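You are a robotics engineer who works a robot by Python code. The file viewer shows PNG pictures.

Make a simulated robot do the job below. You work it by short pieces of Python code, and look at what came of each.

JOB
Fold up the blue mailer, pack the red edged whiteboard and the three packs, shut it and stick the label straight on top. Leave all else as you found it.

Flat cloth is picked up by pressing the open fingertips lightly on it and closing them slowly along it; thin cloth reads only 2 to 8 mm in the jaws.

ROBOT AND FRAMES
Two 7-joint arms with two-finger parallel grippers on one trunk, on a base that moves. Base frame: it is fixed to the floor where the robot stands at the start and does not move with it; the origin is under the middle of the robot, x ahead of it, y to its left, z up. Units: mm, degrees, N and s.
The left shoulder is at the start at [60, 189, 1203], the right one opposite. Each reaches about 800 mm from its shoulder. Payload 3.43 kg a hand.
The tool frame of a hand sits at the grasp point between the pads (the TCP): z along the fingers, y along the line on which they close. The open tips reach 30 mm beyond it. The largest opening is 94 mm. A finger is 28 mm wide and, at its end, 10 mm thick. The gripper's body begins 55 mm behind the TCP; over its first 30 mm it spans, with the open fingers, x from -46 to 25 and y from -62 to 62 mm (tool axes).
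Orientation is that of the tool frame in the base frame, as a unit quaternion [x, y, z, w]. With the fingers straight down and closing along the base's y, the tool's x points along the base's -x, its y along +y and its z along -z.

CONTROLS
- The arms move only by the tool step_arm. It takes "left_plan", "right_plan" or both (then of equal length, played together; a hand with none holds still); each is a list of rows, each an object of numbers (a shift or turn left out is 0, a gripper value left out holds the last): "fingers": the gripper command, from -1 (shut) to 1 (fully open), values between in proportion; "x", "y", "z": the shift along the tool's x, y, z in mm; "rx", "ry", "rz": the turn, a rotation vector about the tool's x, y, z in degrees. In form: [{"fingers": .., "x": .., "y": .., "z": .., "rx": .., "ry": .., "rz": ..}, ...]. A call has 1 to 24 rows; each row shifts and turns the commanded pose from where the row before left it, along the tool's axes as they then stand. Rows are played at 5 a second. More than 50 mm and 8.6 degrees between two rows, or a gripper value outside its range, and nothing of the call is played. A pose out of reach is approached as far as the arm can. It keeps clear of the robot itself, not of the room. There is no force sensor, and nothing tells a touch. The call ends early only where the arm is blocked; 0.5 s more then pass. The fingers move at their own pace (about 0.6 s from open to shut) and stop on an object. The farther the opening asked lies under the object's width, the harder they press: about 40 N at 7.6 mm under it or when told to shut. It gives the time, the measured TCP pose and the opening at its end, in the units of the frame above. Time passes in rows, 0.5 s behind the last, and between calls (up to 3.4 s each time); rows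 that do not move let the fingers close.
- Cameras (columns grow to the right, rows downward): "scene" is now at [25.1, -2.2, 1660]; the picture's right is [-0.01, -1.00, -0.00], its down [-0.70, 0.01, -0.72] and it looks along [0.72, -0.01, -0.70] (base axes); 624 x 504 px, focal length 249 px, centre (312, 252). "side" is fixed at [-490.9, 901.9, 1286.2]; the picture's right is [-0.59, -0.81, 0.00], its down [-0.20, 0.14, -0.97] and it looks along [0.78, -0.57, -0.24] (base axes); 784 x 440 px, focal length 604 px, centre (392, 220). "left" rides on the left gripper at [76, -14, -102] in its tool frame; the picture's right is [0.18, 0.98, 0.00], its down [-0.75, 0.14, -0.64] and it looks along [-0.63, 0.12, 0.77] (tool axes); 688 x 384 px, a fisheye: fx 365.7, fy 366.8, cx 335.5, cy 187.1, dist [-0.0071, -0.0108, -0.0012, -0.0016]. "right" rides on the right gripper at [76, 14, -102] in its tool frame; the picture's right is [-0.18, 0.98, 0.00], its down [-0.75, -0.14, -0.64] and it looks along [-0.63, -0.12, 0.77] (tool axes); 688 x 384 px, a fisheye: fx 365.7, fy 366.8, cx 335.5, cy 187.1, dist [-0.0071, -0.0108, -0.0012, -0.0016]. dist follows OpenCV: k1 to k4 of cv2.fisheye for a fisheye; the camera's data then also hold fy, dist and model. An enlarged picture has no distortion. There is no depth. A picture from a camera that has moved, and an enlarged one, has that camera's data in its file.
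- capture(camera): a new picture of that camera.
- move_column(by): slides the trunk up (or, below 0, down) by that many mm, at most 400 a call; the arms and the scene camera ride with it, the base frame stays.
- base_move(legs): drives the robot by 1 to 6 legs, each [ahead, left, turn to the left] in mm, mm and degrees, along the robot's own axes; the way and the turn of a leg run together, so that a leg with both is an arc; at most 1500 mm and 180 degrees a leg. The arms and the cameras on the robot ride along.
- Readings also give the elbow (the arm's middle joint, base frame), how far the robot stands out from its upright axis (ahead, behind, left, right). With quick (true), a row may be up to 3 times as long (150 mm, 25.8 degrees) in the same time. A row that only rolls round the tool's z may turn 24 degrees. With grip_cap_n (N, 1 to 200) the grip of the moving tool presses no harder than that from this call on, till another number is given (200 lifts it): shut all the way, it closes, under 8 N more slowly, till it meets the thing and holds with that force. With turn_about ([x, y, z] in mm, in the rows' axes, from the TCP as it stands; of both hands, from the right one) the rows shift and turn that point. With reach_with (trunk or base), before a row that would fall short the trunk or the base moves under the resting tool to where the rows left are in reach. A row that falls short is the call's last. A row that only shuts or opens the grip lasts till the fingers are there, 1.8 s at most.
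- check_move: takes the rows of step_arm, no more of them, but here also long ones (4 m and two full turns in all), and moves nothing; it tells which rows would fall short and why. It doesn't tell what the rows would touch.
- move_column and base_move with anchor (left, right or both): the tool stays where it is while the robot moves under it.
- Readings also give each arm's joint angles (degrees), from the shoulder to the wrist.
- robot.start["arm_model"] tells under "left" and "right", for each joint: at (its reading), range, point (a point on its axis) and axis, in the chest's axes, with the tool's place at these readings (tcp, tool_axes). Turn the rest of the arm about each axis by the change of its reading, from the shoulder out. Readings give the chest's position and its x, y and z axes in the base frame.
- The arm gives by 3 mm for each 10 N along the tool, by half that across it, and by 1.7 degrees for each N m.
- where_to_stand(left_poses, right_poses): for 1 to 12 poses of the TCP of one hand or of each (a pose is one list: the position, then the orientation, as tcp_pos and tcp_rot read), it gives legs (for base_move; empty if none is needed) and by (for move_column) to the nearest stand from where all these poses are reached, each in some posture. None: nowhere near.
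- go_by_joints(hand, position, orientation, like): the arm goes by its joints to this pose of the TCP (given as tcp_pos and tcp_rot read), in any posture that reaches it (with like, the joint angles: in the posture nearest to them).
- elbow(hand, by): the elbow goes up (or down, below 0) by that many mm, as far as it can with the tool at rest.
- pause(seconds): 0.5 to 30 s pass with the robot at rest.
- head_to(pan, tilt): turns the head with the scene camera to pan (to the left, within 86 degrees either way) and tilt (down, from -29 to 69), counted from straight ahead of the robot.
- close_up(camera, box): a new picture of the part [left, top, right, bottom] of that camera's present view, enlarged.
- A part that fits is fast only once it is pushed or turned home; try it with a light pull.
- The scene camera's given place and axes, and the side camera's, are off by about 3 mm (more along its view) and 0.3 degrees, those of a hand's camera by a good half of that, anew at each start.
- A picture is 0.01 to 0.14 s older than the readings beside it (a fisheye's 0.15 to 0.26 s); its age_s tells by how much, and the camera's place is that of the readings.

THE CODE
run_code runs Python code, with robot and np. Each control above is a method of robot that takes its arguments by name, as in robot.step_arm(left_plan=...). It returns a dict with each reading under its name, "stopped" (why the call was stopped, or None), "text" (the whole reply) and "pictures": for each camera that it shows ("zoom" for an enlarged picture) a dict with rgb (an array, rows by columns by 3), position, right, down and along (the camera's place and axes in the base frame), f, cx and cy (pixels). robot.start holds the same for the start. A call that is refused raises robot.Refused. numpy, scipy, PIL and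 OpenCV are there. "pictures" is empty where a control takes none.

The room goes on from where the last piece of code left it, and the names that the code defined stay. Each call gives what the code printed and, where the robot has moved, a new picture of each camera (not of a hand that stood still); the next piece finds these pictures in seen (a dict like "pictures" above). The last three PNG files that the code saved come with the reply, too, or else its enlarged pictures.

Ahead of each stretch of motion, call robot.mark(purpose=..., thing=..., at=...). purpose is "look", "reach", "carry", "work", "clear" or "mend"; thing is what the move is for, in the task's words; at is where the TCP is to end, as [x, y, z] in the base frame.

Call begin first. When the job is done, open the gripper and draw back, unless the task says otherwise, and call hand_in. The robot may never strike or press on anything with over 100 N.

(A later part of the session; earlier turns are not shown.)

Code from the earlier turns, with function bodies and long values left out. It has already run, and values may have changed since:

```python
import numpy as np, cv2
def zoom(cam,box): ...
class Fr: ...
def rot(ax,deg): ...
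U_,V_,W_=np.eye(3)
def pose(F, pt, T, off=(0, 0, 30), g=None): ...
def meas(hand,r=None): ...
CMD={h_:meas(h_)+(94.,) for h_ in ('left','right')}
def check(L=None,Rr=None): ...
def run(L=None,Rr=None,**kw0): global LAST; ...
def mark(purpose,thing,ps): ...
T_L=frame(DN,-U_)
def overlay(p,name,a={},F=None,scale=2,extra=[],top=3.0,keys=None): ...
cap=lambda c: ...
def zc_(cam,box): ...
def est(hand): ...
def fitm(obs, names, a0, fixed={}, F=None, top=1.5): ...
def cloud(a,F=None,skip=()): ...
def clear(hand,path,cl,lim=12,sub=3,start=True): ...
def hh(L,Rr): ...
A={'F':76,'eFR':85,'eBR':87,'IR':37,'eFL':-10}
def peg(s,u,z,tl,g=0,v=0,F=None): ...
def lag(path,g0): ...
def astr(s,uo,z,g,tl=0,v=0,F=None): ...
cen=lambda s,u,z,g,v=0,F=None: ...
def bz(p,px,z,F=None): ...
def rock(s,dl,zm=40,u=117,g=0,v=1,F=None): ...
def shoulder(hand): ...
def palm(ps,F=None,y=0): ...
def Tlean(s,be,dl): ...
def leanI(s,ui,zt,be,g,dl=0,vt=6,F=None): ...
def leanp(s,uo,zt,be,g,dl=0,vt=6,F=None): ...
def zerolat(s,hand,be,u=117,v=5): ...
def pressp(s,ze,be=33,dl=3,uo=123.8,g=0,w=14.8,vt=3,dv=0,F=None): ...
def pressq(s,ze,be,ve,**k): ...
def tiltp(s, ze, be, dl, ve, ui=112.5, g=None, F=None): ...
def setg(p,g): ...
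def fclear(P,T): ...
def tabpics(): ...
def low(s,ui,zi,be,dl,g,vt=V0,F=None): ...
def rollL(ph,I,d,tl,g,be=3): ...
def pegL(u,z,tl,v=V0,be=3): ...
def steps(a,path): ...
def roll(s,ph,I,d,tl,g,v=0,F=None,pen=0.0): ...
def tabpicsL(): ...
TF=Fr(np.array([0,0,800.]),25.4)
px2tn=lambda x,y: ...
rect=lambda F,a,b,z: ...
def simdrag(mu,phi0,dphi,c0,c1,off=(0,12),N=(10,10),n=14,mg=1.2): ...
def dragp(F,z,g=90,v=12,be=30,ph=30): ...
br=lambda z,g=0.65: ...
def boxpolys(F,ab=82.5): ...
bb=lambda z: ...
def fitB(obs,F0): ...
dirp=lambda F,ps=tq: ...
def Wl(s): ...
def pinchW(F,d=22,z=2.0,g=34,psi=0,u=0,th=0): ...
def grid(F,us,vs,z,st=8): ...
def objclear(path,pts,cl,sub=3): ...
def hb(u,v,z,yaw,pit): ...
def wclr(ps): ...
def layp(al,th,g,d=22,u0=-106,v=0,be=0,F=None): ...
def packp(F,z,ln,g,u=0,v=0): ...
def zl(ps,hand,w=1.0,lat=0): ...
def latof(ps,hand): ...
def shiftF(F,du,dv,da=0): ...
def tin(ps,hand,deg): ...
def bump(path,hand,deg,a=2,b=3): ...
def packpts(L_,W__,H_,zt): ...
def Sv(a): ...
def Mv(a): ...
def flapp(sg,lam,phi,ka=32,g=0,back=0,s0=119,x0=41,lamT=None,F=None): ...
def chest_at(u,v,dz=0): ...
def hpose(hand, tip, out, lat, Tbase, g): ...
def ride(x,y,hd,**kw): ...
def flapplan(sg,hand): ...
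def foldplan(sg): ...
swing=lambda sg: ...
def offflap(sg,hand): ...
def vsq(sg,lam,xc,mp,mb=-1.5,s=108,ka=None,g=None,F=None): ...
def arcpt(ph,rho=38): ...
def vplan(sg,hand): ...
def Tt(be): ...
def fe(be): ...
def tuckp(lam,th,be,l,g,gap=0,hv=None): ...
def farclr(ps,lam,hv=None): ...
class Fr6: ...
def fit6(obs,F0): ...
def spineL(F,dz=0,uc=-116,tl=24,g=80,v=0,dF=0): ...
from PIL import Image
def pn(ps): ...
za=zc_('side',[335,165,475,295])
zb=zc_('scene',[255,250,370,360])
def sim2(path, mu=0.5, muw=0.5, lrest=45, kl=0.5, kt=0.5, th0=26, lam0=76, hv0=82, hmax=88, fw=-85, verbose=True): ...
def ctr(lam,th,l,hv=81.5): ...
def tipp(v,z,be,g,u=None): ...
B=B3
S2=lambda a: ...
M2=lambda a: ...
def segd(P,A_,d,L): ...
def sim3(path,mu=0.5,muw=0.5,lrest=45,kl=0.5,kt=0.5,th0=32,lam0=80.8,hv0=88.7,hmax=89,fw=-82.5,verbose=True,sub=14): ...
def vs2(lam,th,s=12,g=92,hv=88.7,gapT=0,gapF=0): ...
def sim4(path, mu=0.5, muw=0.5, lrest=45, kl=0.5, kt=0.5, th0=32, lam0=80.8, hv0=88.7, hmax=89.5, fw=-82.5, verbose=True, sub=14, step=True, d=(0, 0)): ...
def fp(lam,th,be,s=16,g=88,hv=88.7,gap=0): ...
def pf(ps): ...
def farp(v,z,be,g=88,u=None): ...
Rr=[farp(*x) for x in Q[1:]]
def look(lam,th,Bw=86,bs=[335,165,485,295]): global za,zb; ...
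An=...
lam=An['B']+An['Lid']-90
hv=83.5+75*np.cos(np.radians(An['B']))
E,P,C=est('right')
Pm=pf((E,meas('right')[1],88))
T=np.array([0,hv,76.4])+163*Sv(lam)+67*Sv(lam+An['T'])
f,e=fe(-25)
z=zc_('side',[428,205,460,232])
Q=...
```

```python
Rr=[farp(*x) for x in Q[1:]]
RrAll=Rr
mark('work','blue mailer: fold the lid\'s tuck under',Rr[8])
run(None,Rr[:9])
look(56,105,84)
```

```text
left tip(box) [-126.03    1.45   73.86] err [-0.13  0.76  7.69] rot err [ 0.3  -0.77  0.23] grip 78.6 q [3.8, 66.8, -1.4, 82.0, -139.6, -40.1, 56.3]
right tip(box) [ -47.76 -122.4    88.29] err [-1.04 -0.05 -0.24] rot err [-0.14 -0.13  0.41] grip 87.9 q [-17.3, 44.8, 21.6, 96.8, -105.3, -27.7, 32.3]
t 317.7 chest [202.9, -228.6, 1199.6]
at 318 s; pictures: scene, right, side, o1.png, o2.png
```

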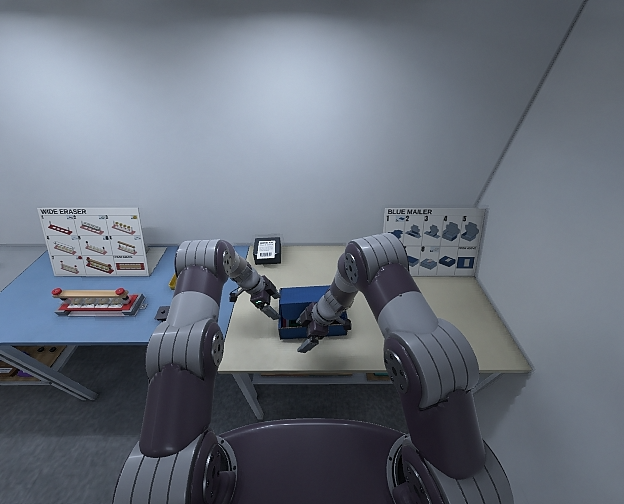

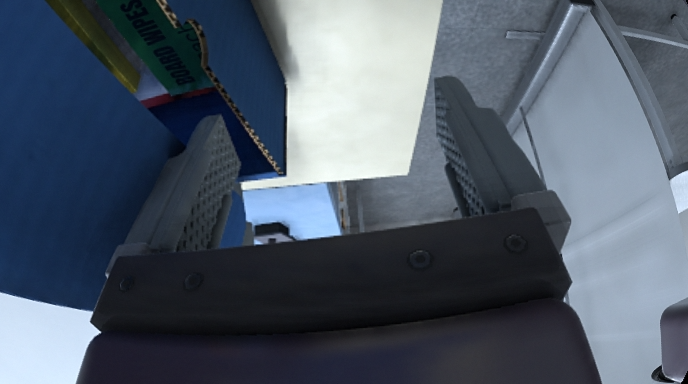

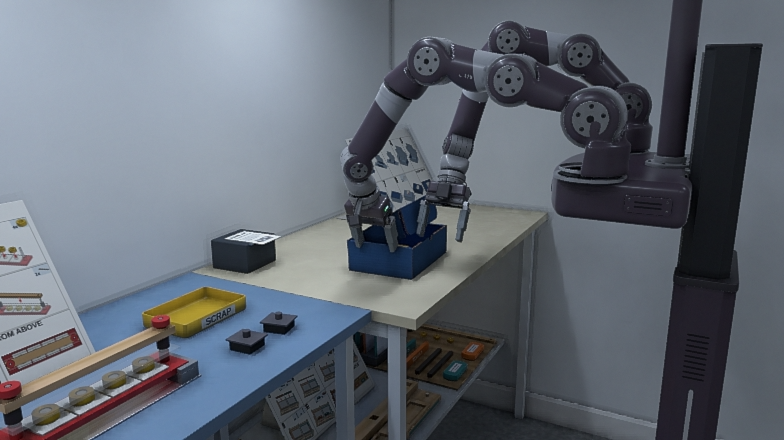

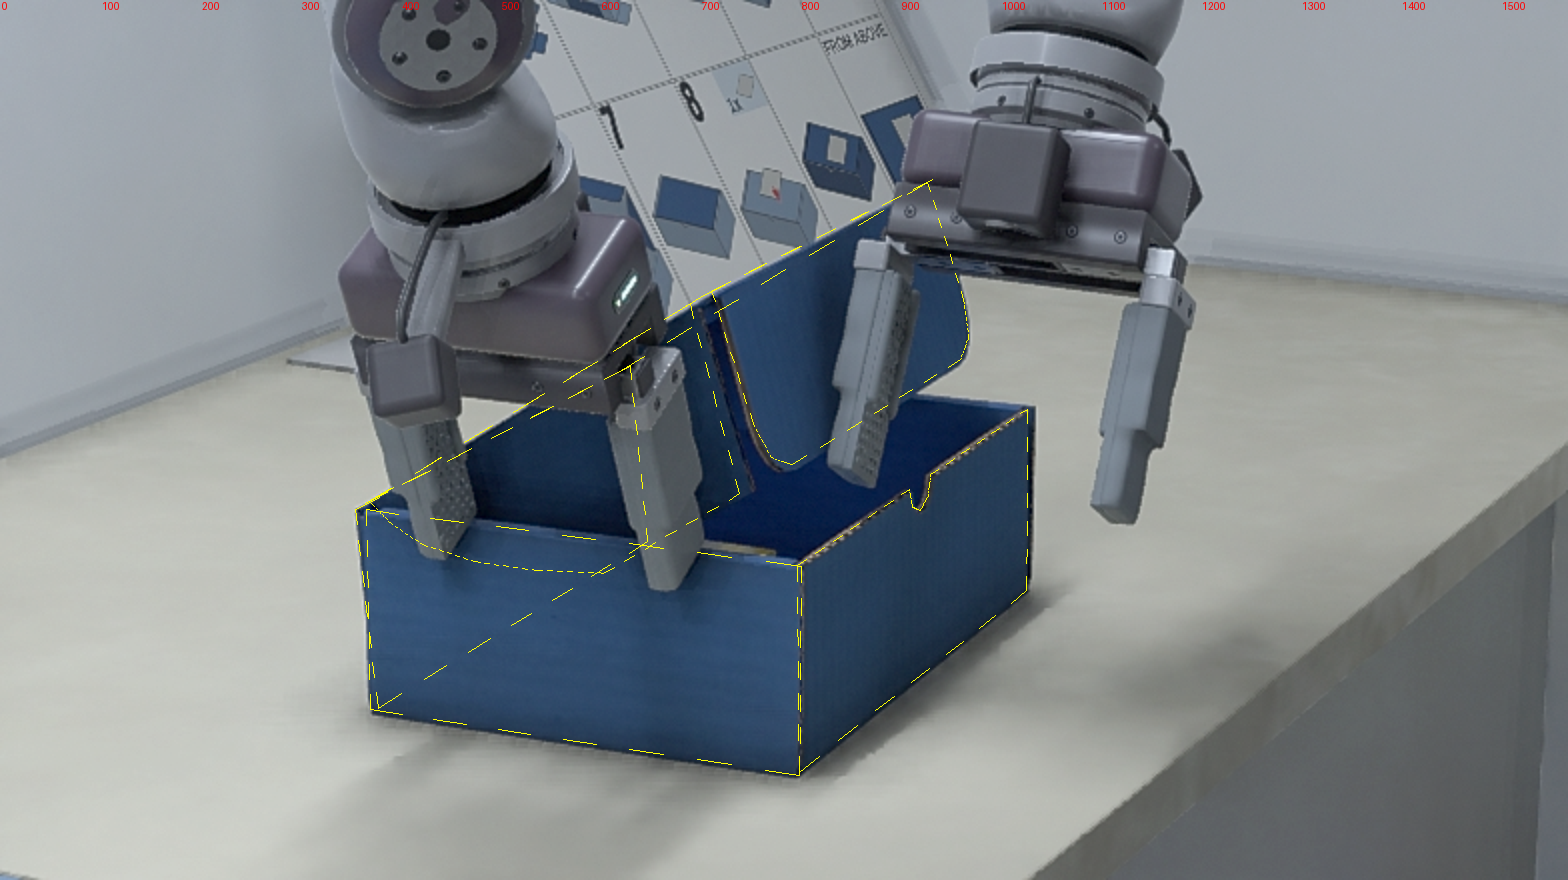

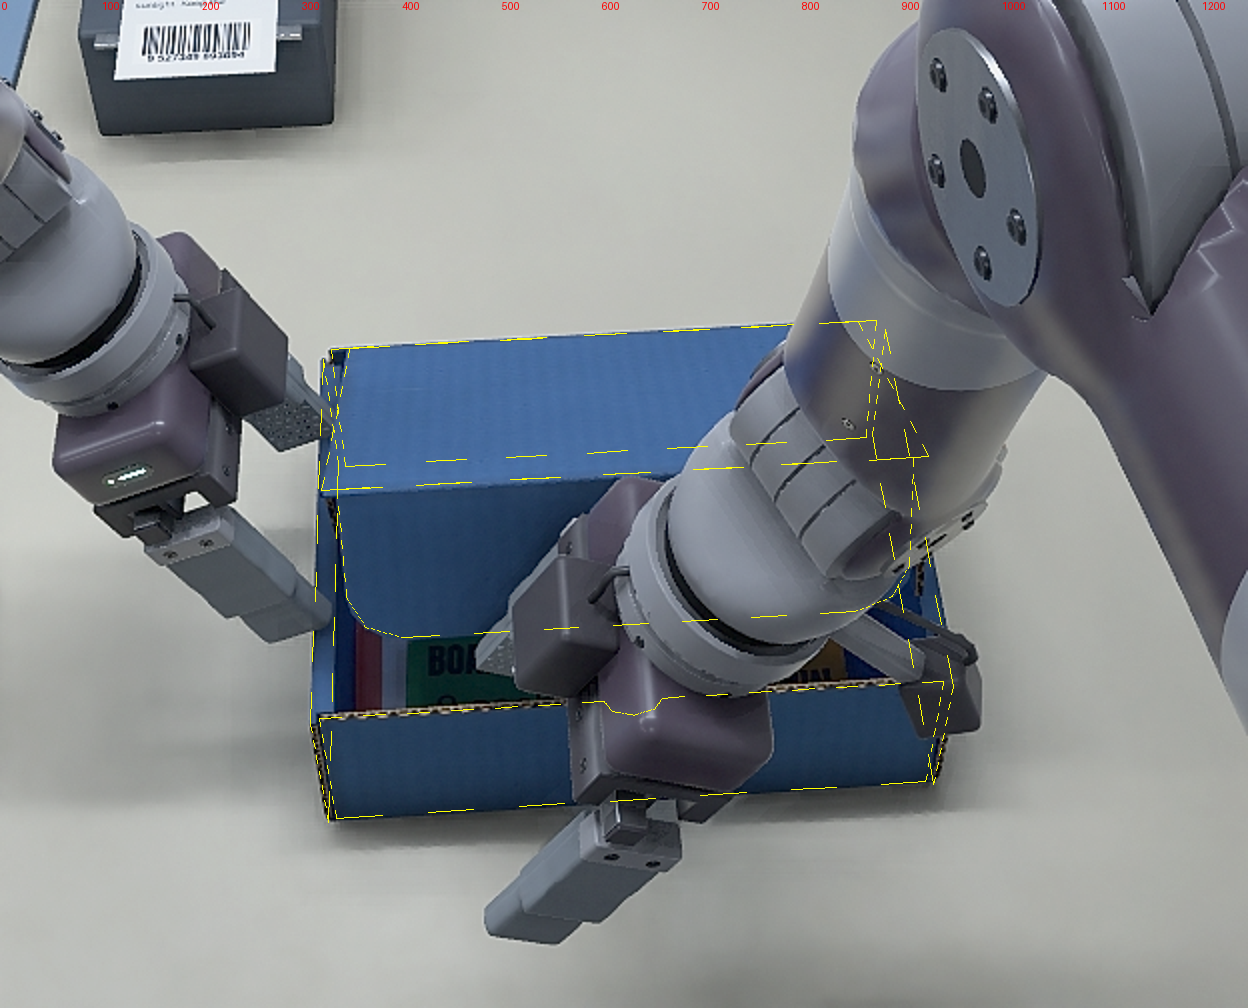

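```python
def lidL(u,v,z,g=30,be=3,tl=24,F=None): return pose(F or B,(u,v,z),rot(U_,be)@rot(V_,-tl)@T_L,off=(13,-g/2-6,25.5),g=g)
cl=CMD['left'];K0=B.inv(cl[0]+cl[1]@np.array([13,-cl[2]/2-6,25.5]));print(K0)
Rr=[farp(-76,78,2.5),farp(-75.5,67,3),farp(-75.5,59,3),farp(-75.5,57,3)]
L=[cl]*3+[lidL(-141,-45,80,78,0),lidL(-143,-45,108,72,1),lidL(-141,-44,140,58,2),lidL(-124,-43,159,42,3),lidL(-99,-43,160,30,3),lidL(-86,-43,154,30,3),lidL(-85,-43,151,30,3)]
L=lag(L,78)
print(steps(cl,L));check(L,Rr);hh(L,Rr)
Aq=dict(A,B=84,Lid=71,T=108,fL=93,fR=92,F=91)
clear('left',L[3:],cloud(Aq,F=B),lim=8,start=False)
clear('right',Rr,cloud(Aq,F=B,skip=('T',)),lim=8,start=False)
```

```text
[-140.32  -44.4    64.82]
[(0, 0.0), (0, 0.0), (0, 0.0), (15, 0.5), (29, 1.0), (33, 1.0), (27, 1.0), (26, 0.0), (14, 0.0), (3, 0.0)]
CHECK: every row is in reach
hand-hand min 36 at 9
left near: {('tip+', 'Lid'): (5.1, 0), ('tip+', 'fL'): (5.1, 0), ('tip-', 'fL'): (5.4, 1), ('tip-', 'Lid'): (4.4, 5), ('tip-', 'T'): (7.9, 2)}
right near: {('tip-', 'F'): (4.2, 2), ('fin-', 'Lid'): (6.2, 0), ('body', 'Lid'): (6.2, 0), ('fin-', 'F'): (5.7, 2)}
at 318 s; pictures: scene, side
```

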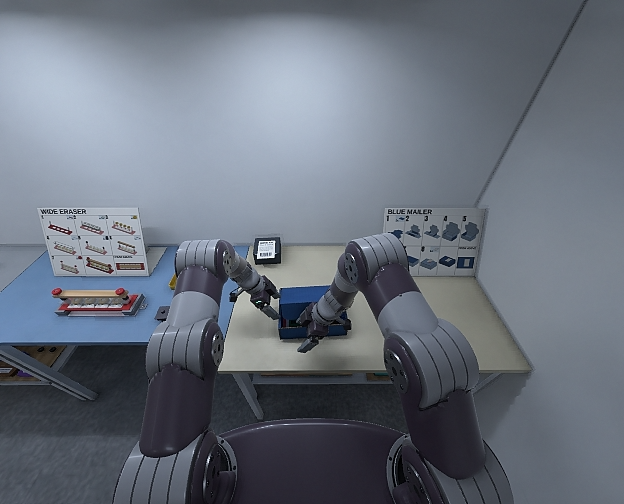

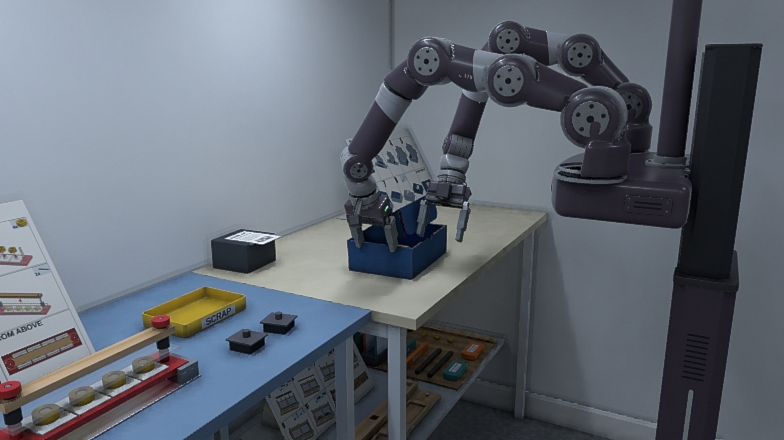

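```python
mark('work','blue mailer: guide the tuck inside the front wall',Rr[-1])
run(L,Rr)
look(65,108,84)
```

```text
left tip(box) [-70.76 -22.34 152.04] err [ 0.53 -0.38 -1.24] rot err [ 0.12 -0.03  0.37] grip 30.5 q [-3.7, 50.3, 0.3, 96.1, -136.5, -35.1, 60.3]
right tip(box) [ -47.51 -121.1    59.29] err [-0.83 -1.21 -1.44] rot err [-0.19 -0.21  0.17] grip 88.3 q [-17.6, 47.4, 25.1, 93.0, -99.0, -26.5, 25.6]
t 320.6 chest [204.4, -227.5, 1200.7]
at 321 s; pictures: scene, right, left, side, o1.png, o2.png
```

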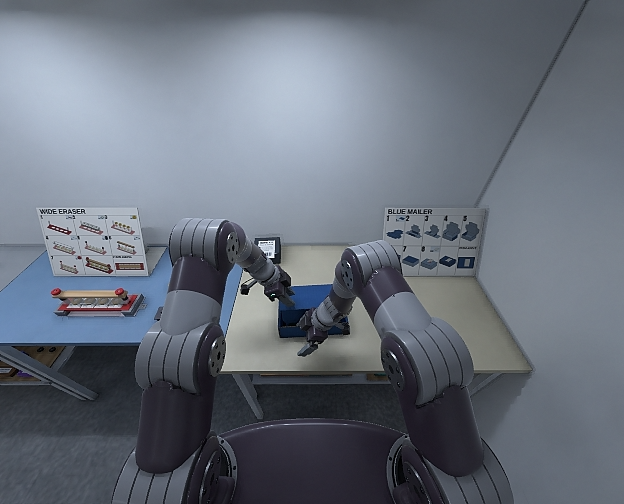

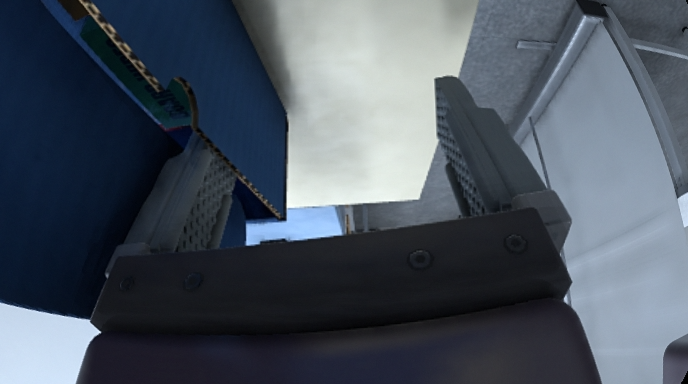

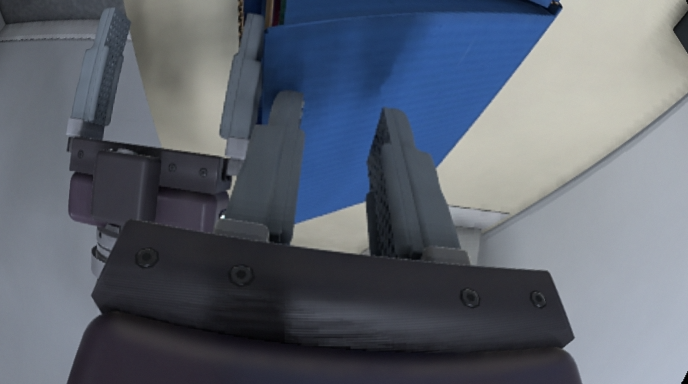

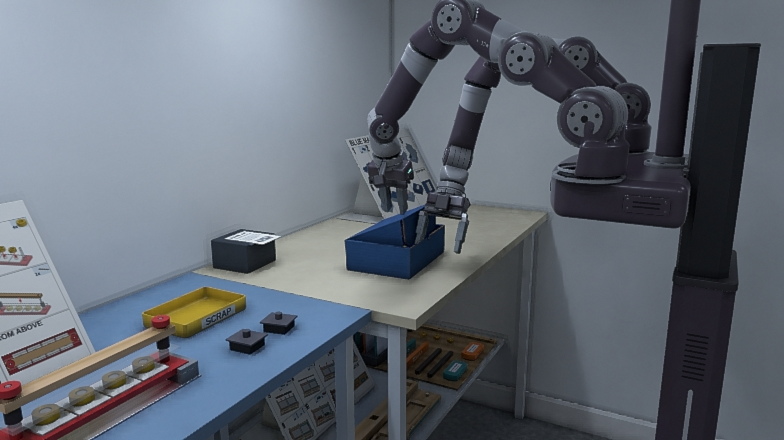

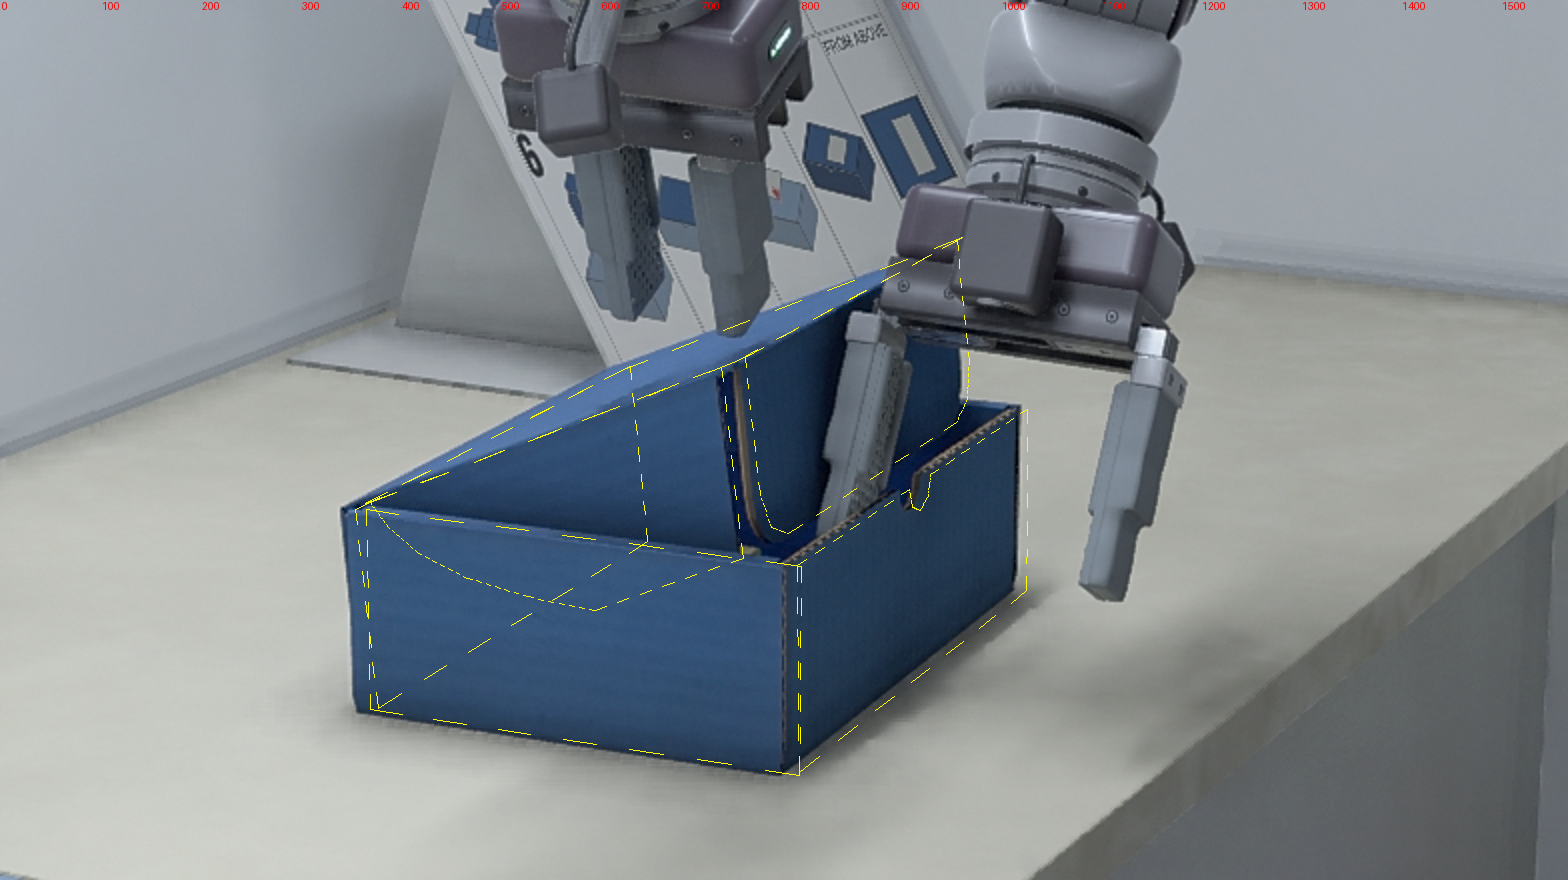

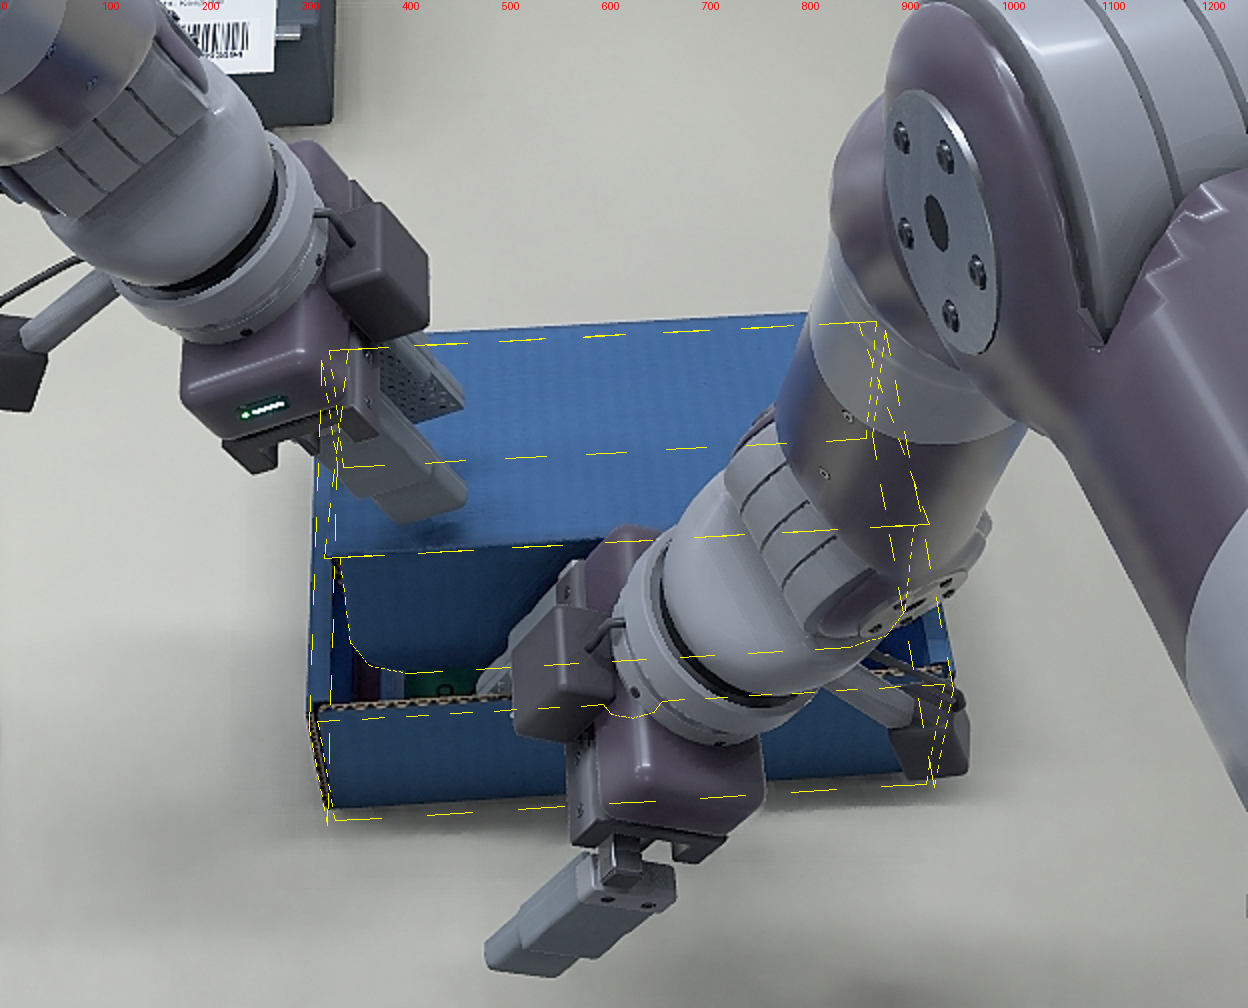

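```python
B4=Fr(B.O+B.d((-1.5,6.5,0)),B.ang)
L=[lidL(-84,v,z,30,3,F=B4) for v,z in [(-51,141),(-54,133),(-56,126),(-58,118),(-61,106),(-63,94),(-65,84),(-67,78.5),(-67.5,77),(-67.5,77),(-67.5,77)]]
Rr=[farp(-75.5,61,5),farp(-75.5,69,8),farp(-76.5,81,10),farp(-88,97,11,u=-32),farp(-98,118,12,84,u=-14),farp(-96,138,13,74,u=18),farp(-84,150,14,62,u=56),farp(-64,156,15,50,u=94),farp(-44,158,16,40,u=124),farp(-34,158,16,34,u=138),farp(-32,158,16,34,u=140)]
print(steps(CMD['right'],Rr));t_=check(L,Rr);hh(L,Rr)
if 'every row is in reach' in t_:
    mark('work','blue mailer: press the lid shut',L[-1])
    run(L,Rr)
    B=B4
    look(91,85,85)
```

```text
[(3, 2.0), (6, 3.0), (10, 2.0), (20, 1.0), (29, 1.0), (38, 1.0), (44, 1.0), (46, 1.0), (39, 1.0), (19, 0.0), (3, 0.0)]
CHECK: every row is in reach
hand-hand min 23 at 2
left tip(box) [-70.59 -38.42  83.13] err [1.23 1.49 3.86] rot err [0.23 0.04 0.3 ] grip 29.9 q [-4.0, 56.2, 6.0, 94.2, -124.2, -28.5, 46.1]
right tip(box) [130.06 -49.96 159.36] err [1.6  0.12 0.16] rot err [-0.01  0.08  0.22] grip 33.5 q [8.7, 37.5, 18.9, 96.5, -117.2, -35.1, 18.3]
t 323.7 chest [205.1, -229.0, 1200.0]
at 324 s; pictures: scene, right, left, side, o1.png, o2.png
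```

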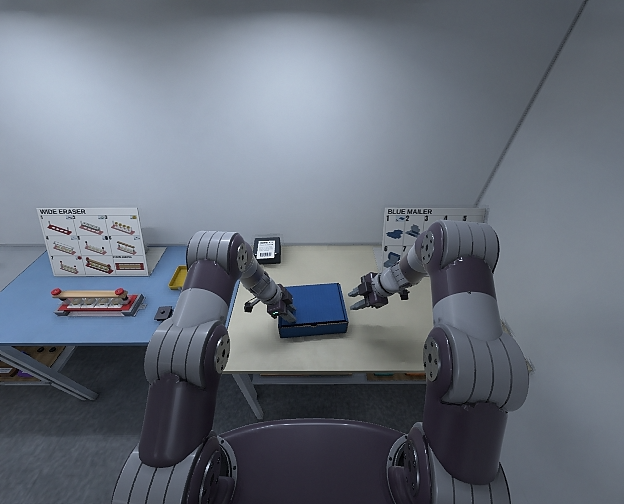

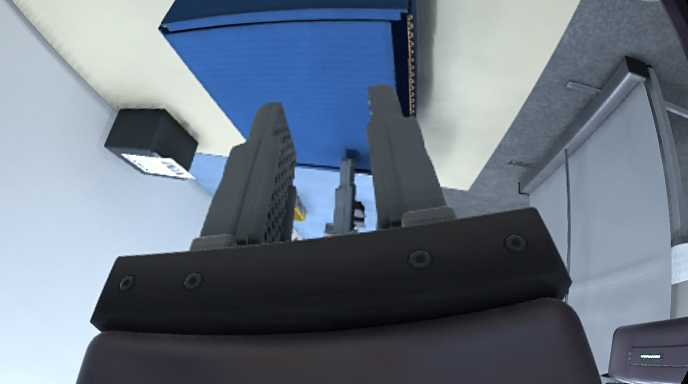

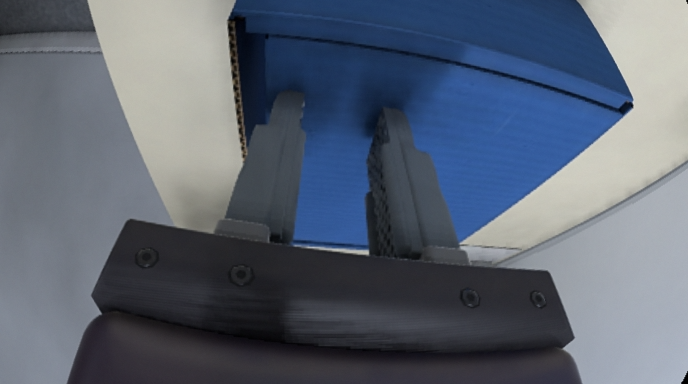

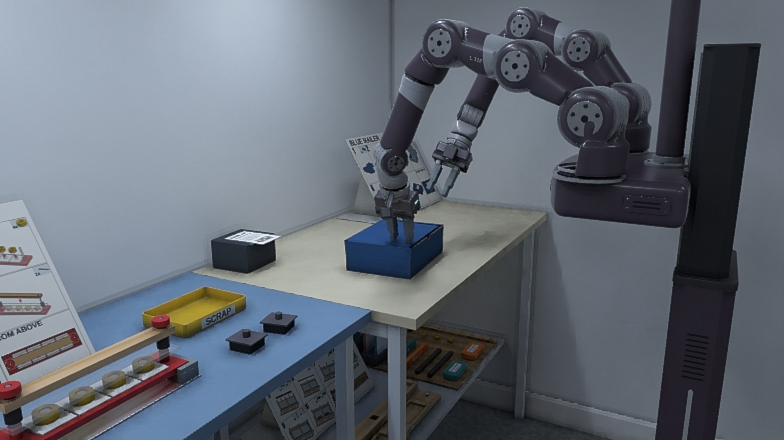

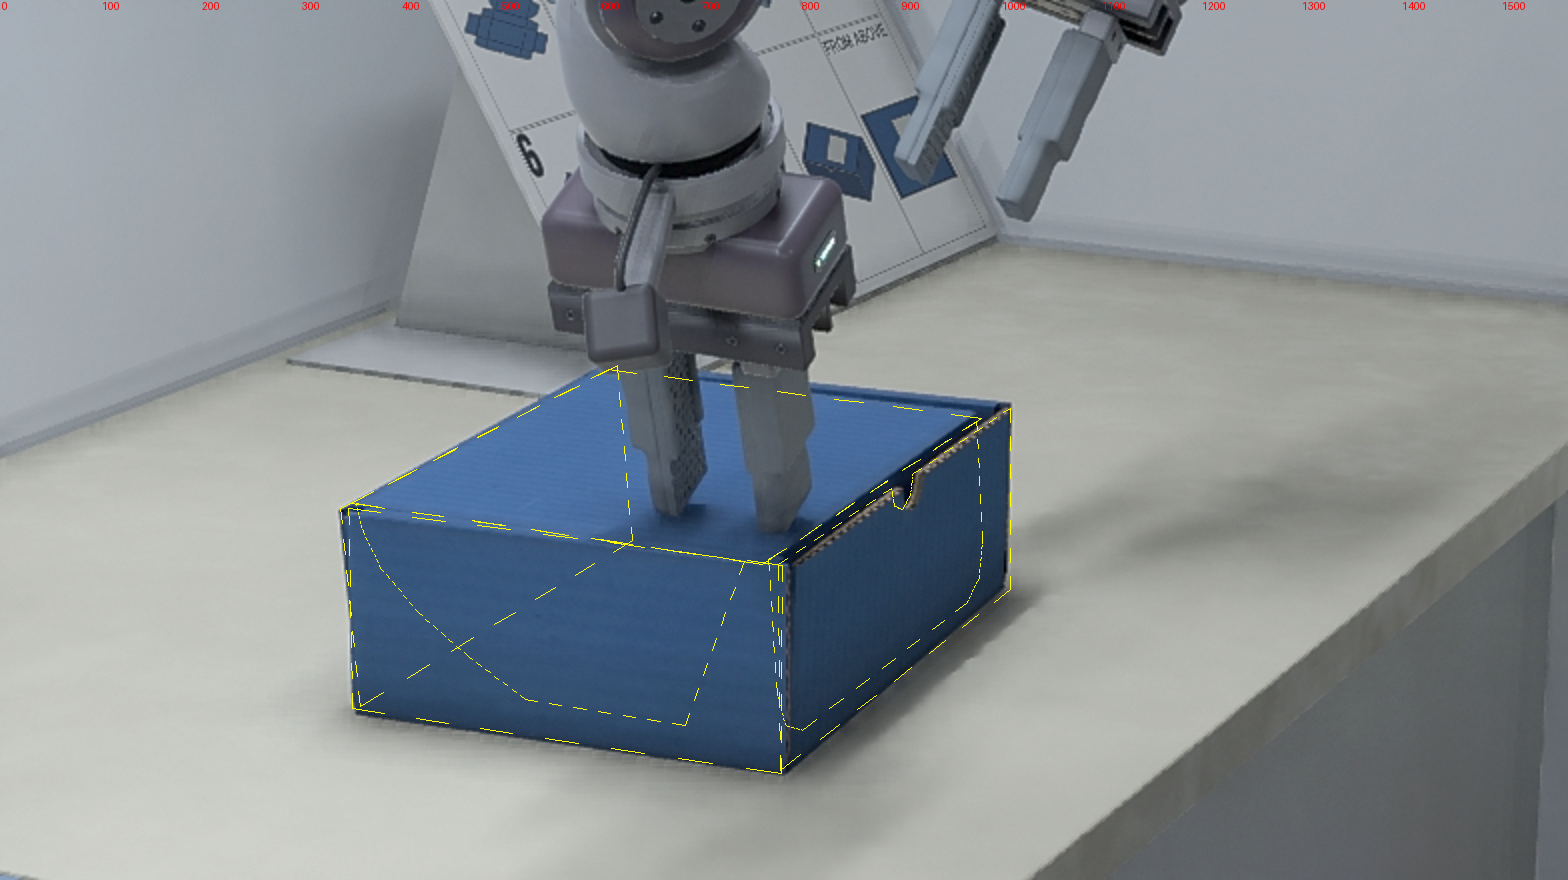

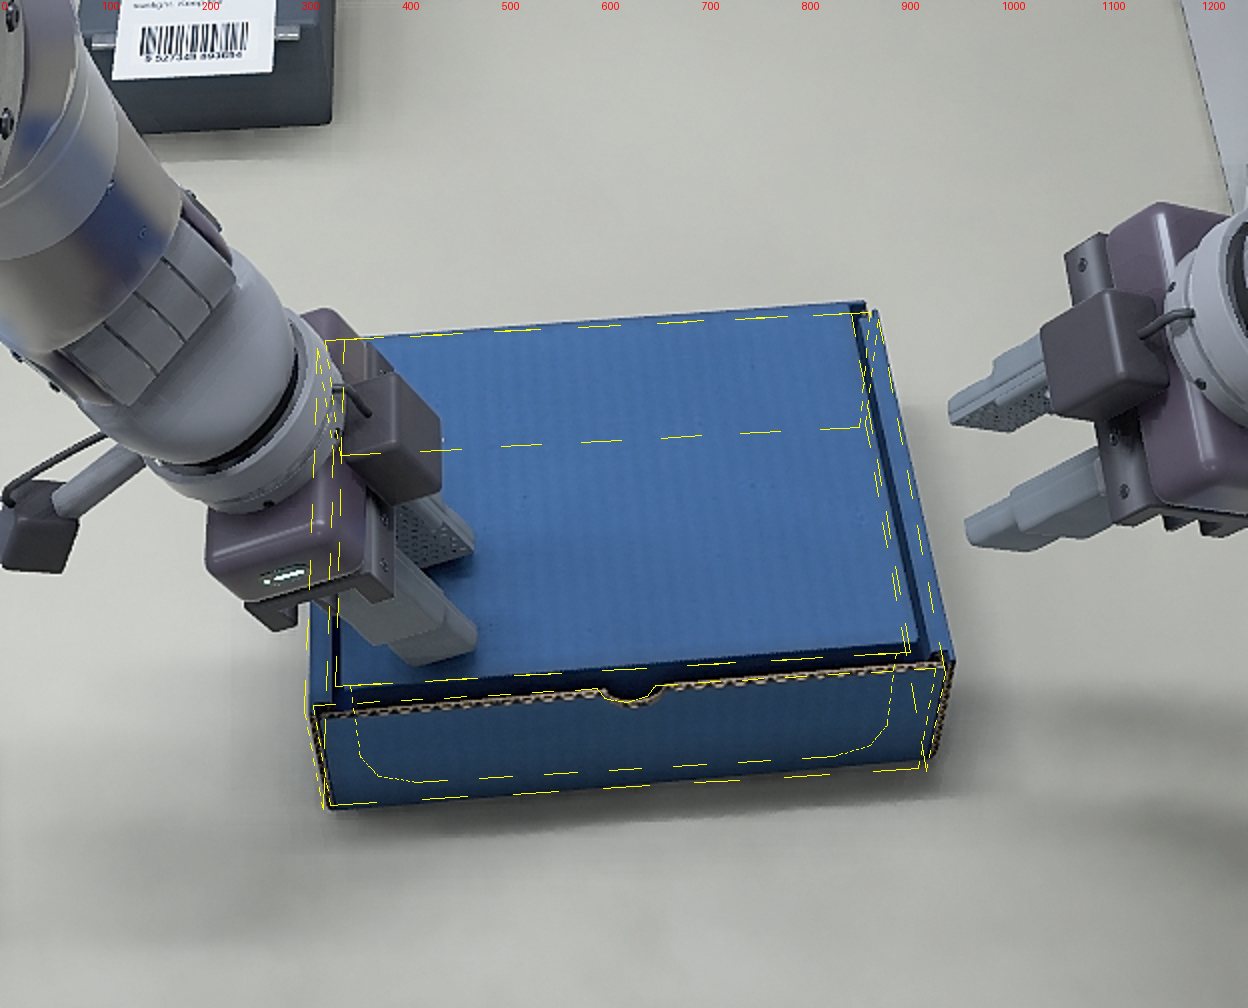

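```python
z1=zc_('side',[335,215,455,285]);z2=zc_('scene',[270,275,355,345])
br(z1).resize((z1['rgb'].shape[1]*2,z1['rgb'].shape[0]*2),Image.BICUBIC).save('o1.png')
br(z2).resize((z2['rgb'].shape[1]*2,z2['rgb'].shape[0]*2),Image.BICUBIC).save('o2.png')
z3=zoom('right',[140,0,440,180]);br(z3).resize((z3['rgb'].shape[1]*2,z3['rgb'].shape[0]*2),Image.BICUBIC).save('o3.png')
```

```text
at 324 s; pictures: o1.png, o2.png, o3.png
```

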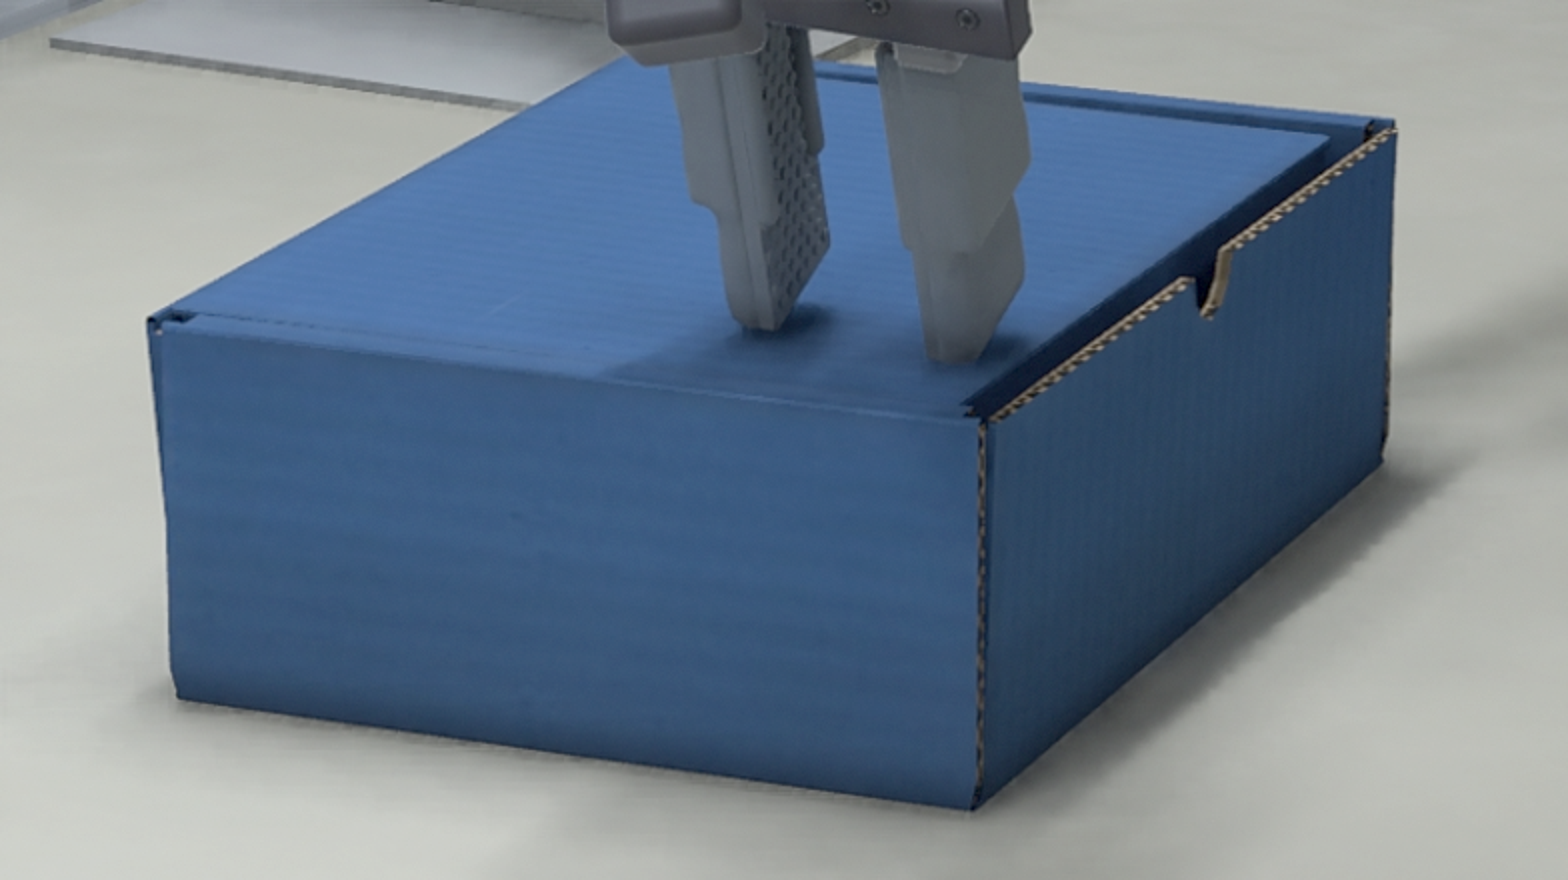

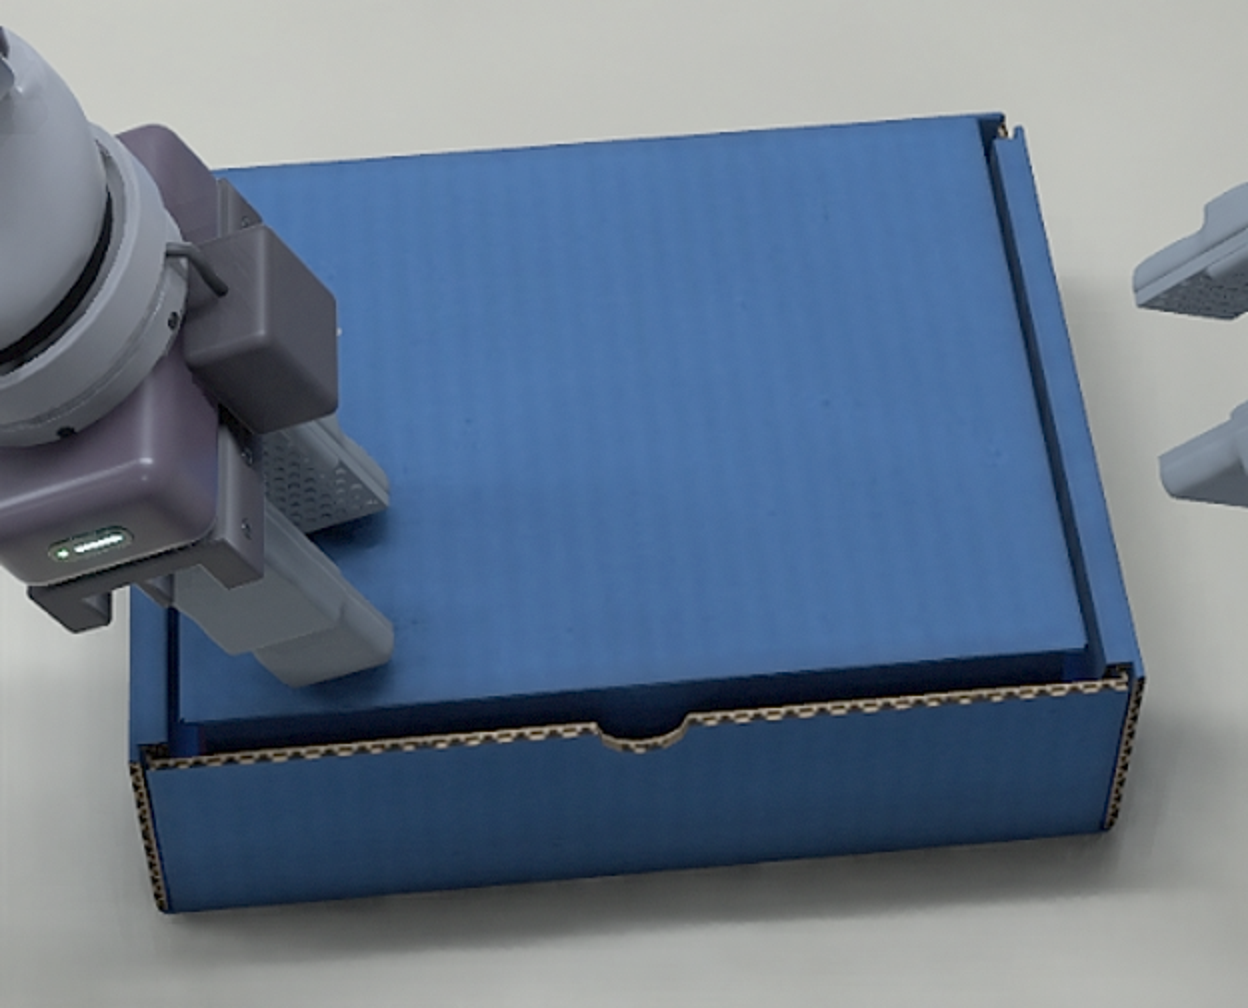

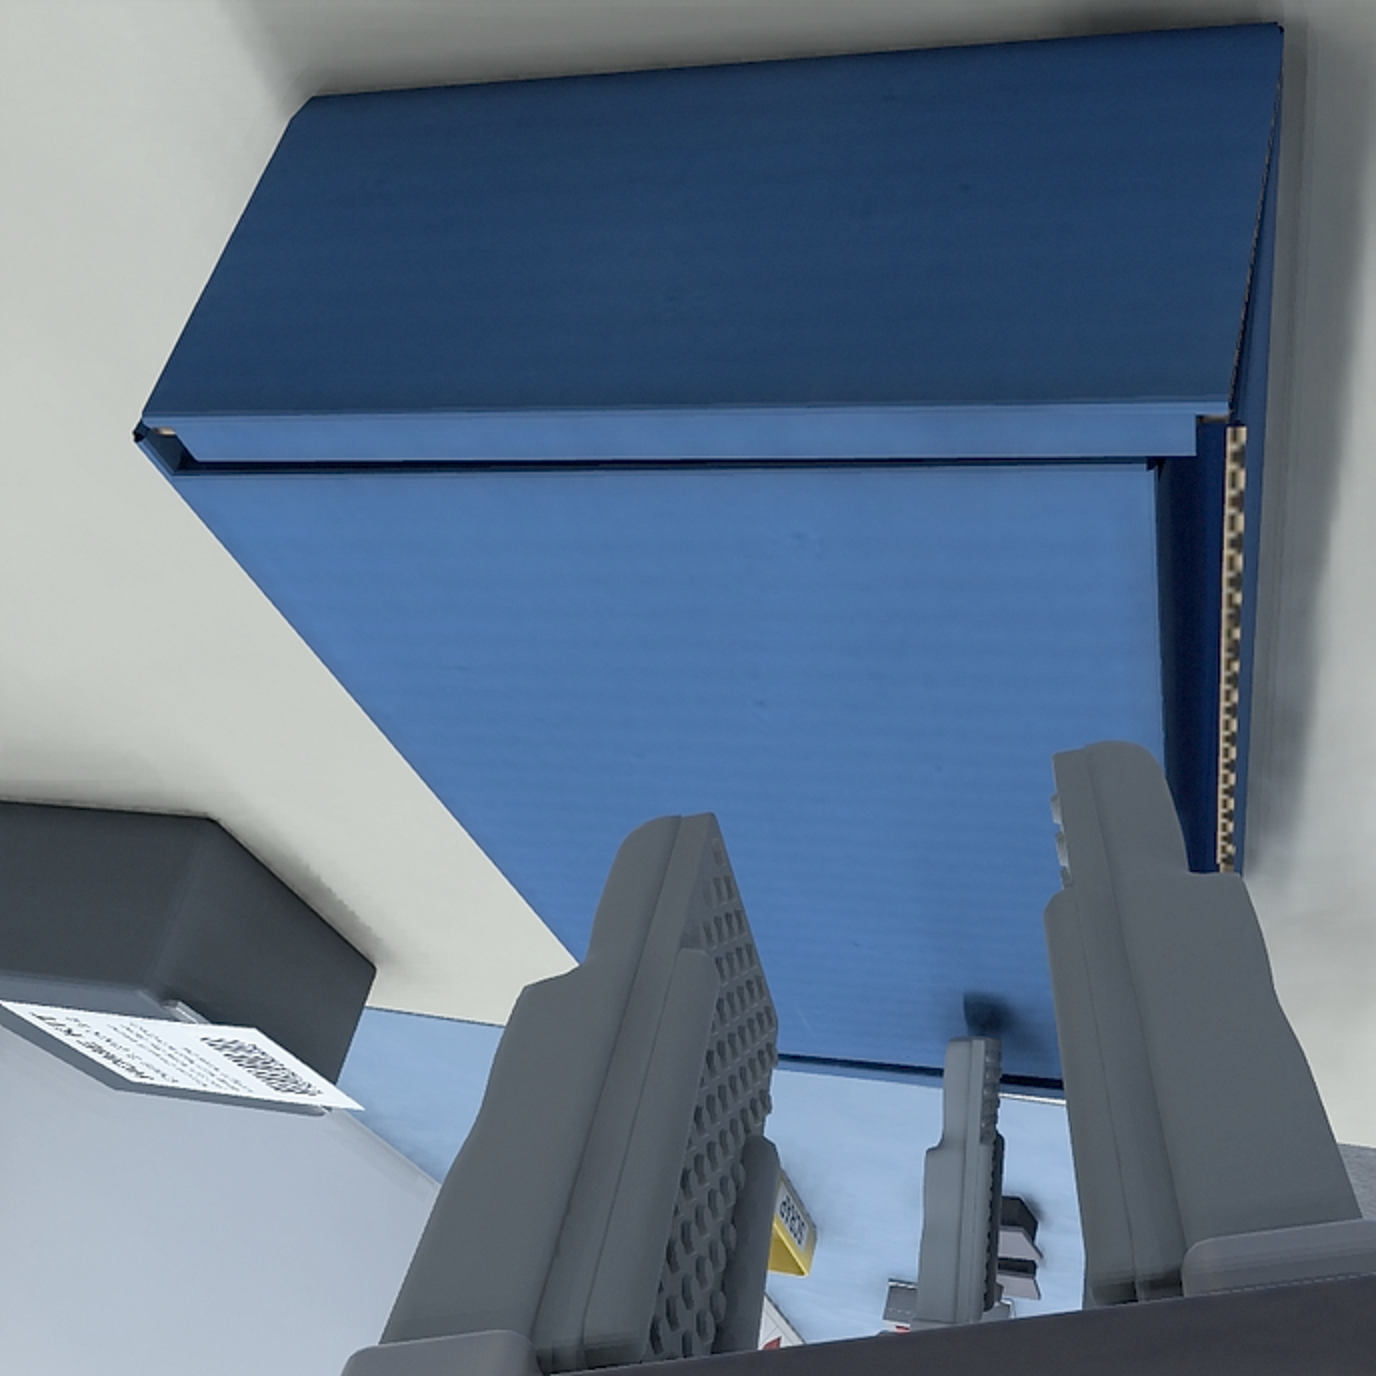

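```python
s1=zc_('side',[205,215,290,278]);s2=zc_('scene',[245,228,290,270]);s3=zoom('right',[95,95,215,195])
for i,z in enumerate((s1,s2,s3)): Image.fromarray(z['rgb']).resize((z['rgb'].shape[1]*2,z['rgb'].shape[0]*2),Image.BICUBIC).save(f'o{i+1}.png')
print(TF.inv(B.O),B.ang-TF.ang)
```

```text
[294.47 641.63   0.  ] 3.6226295817777086
at 324 s; pictures: o1.png, o2.png, o3.png
```

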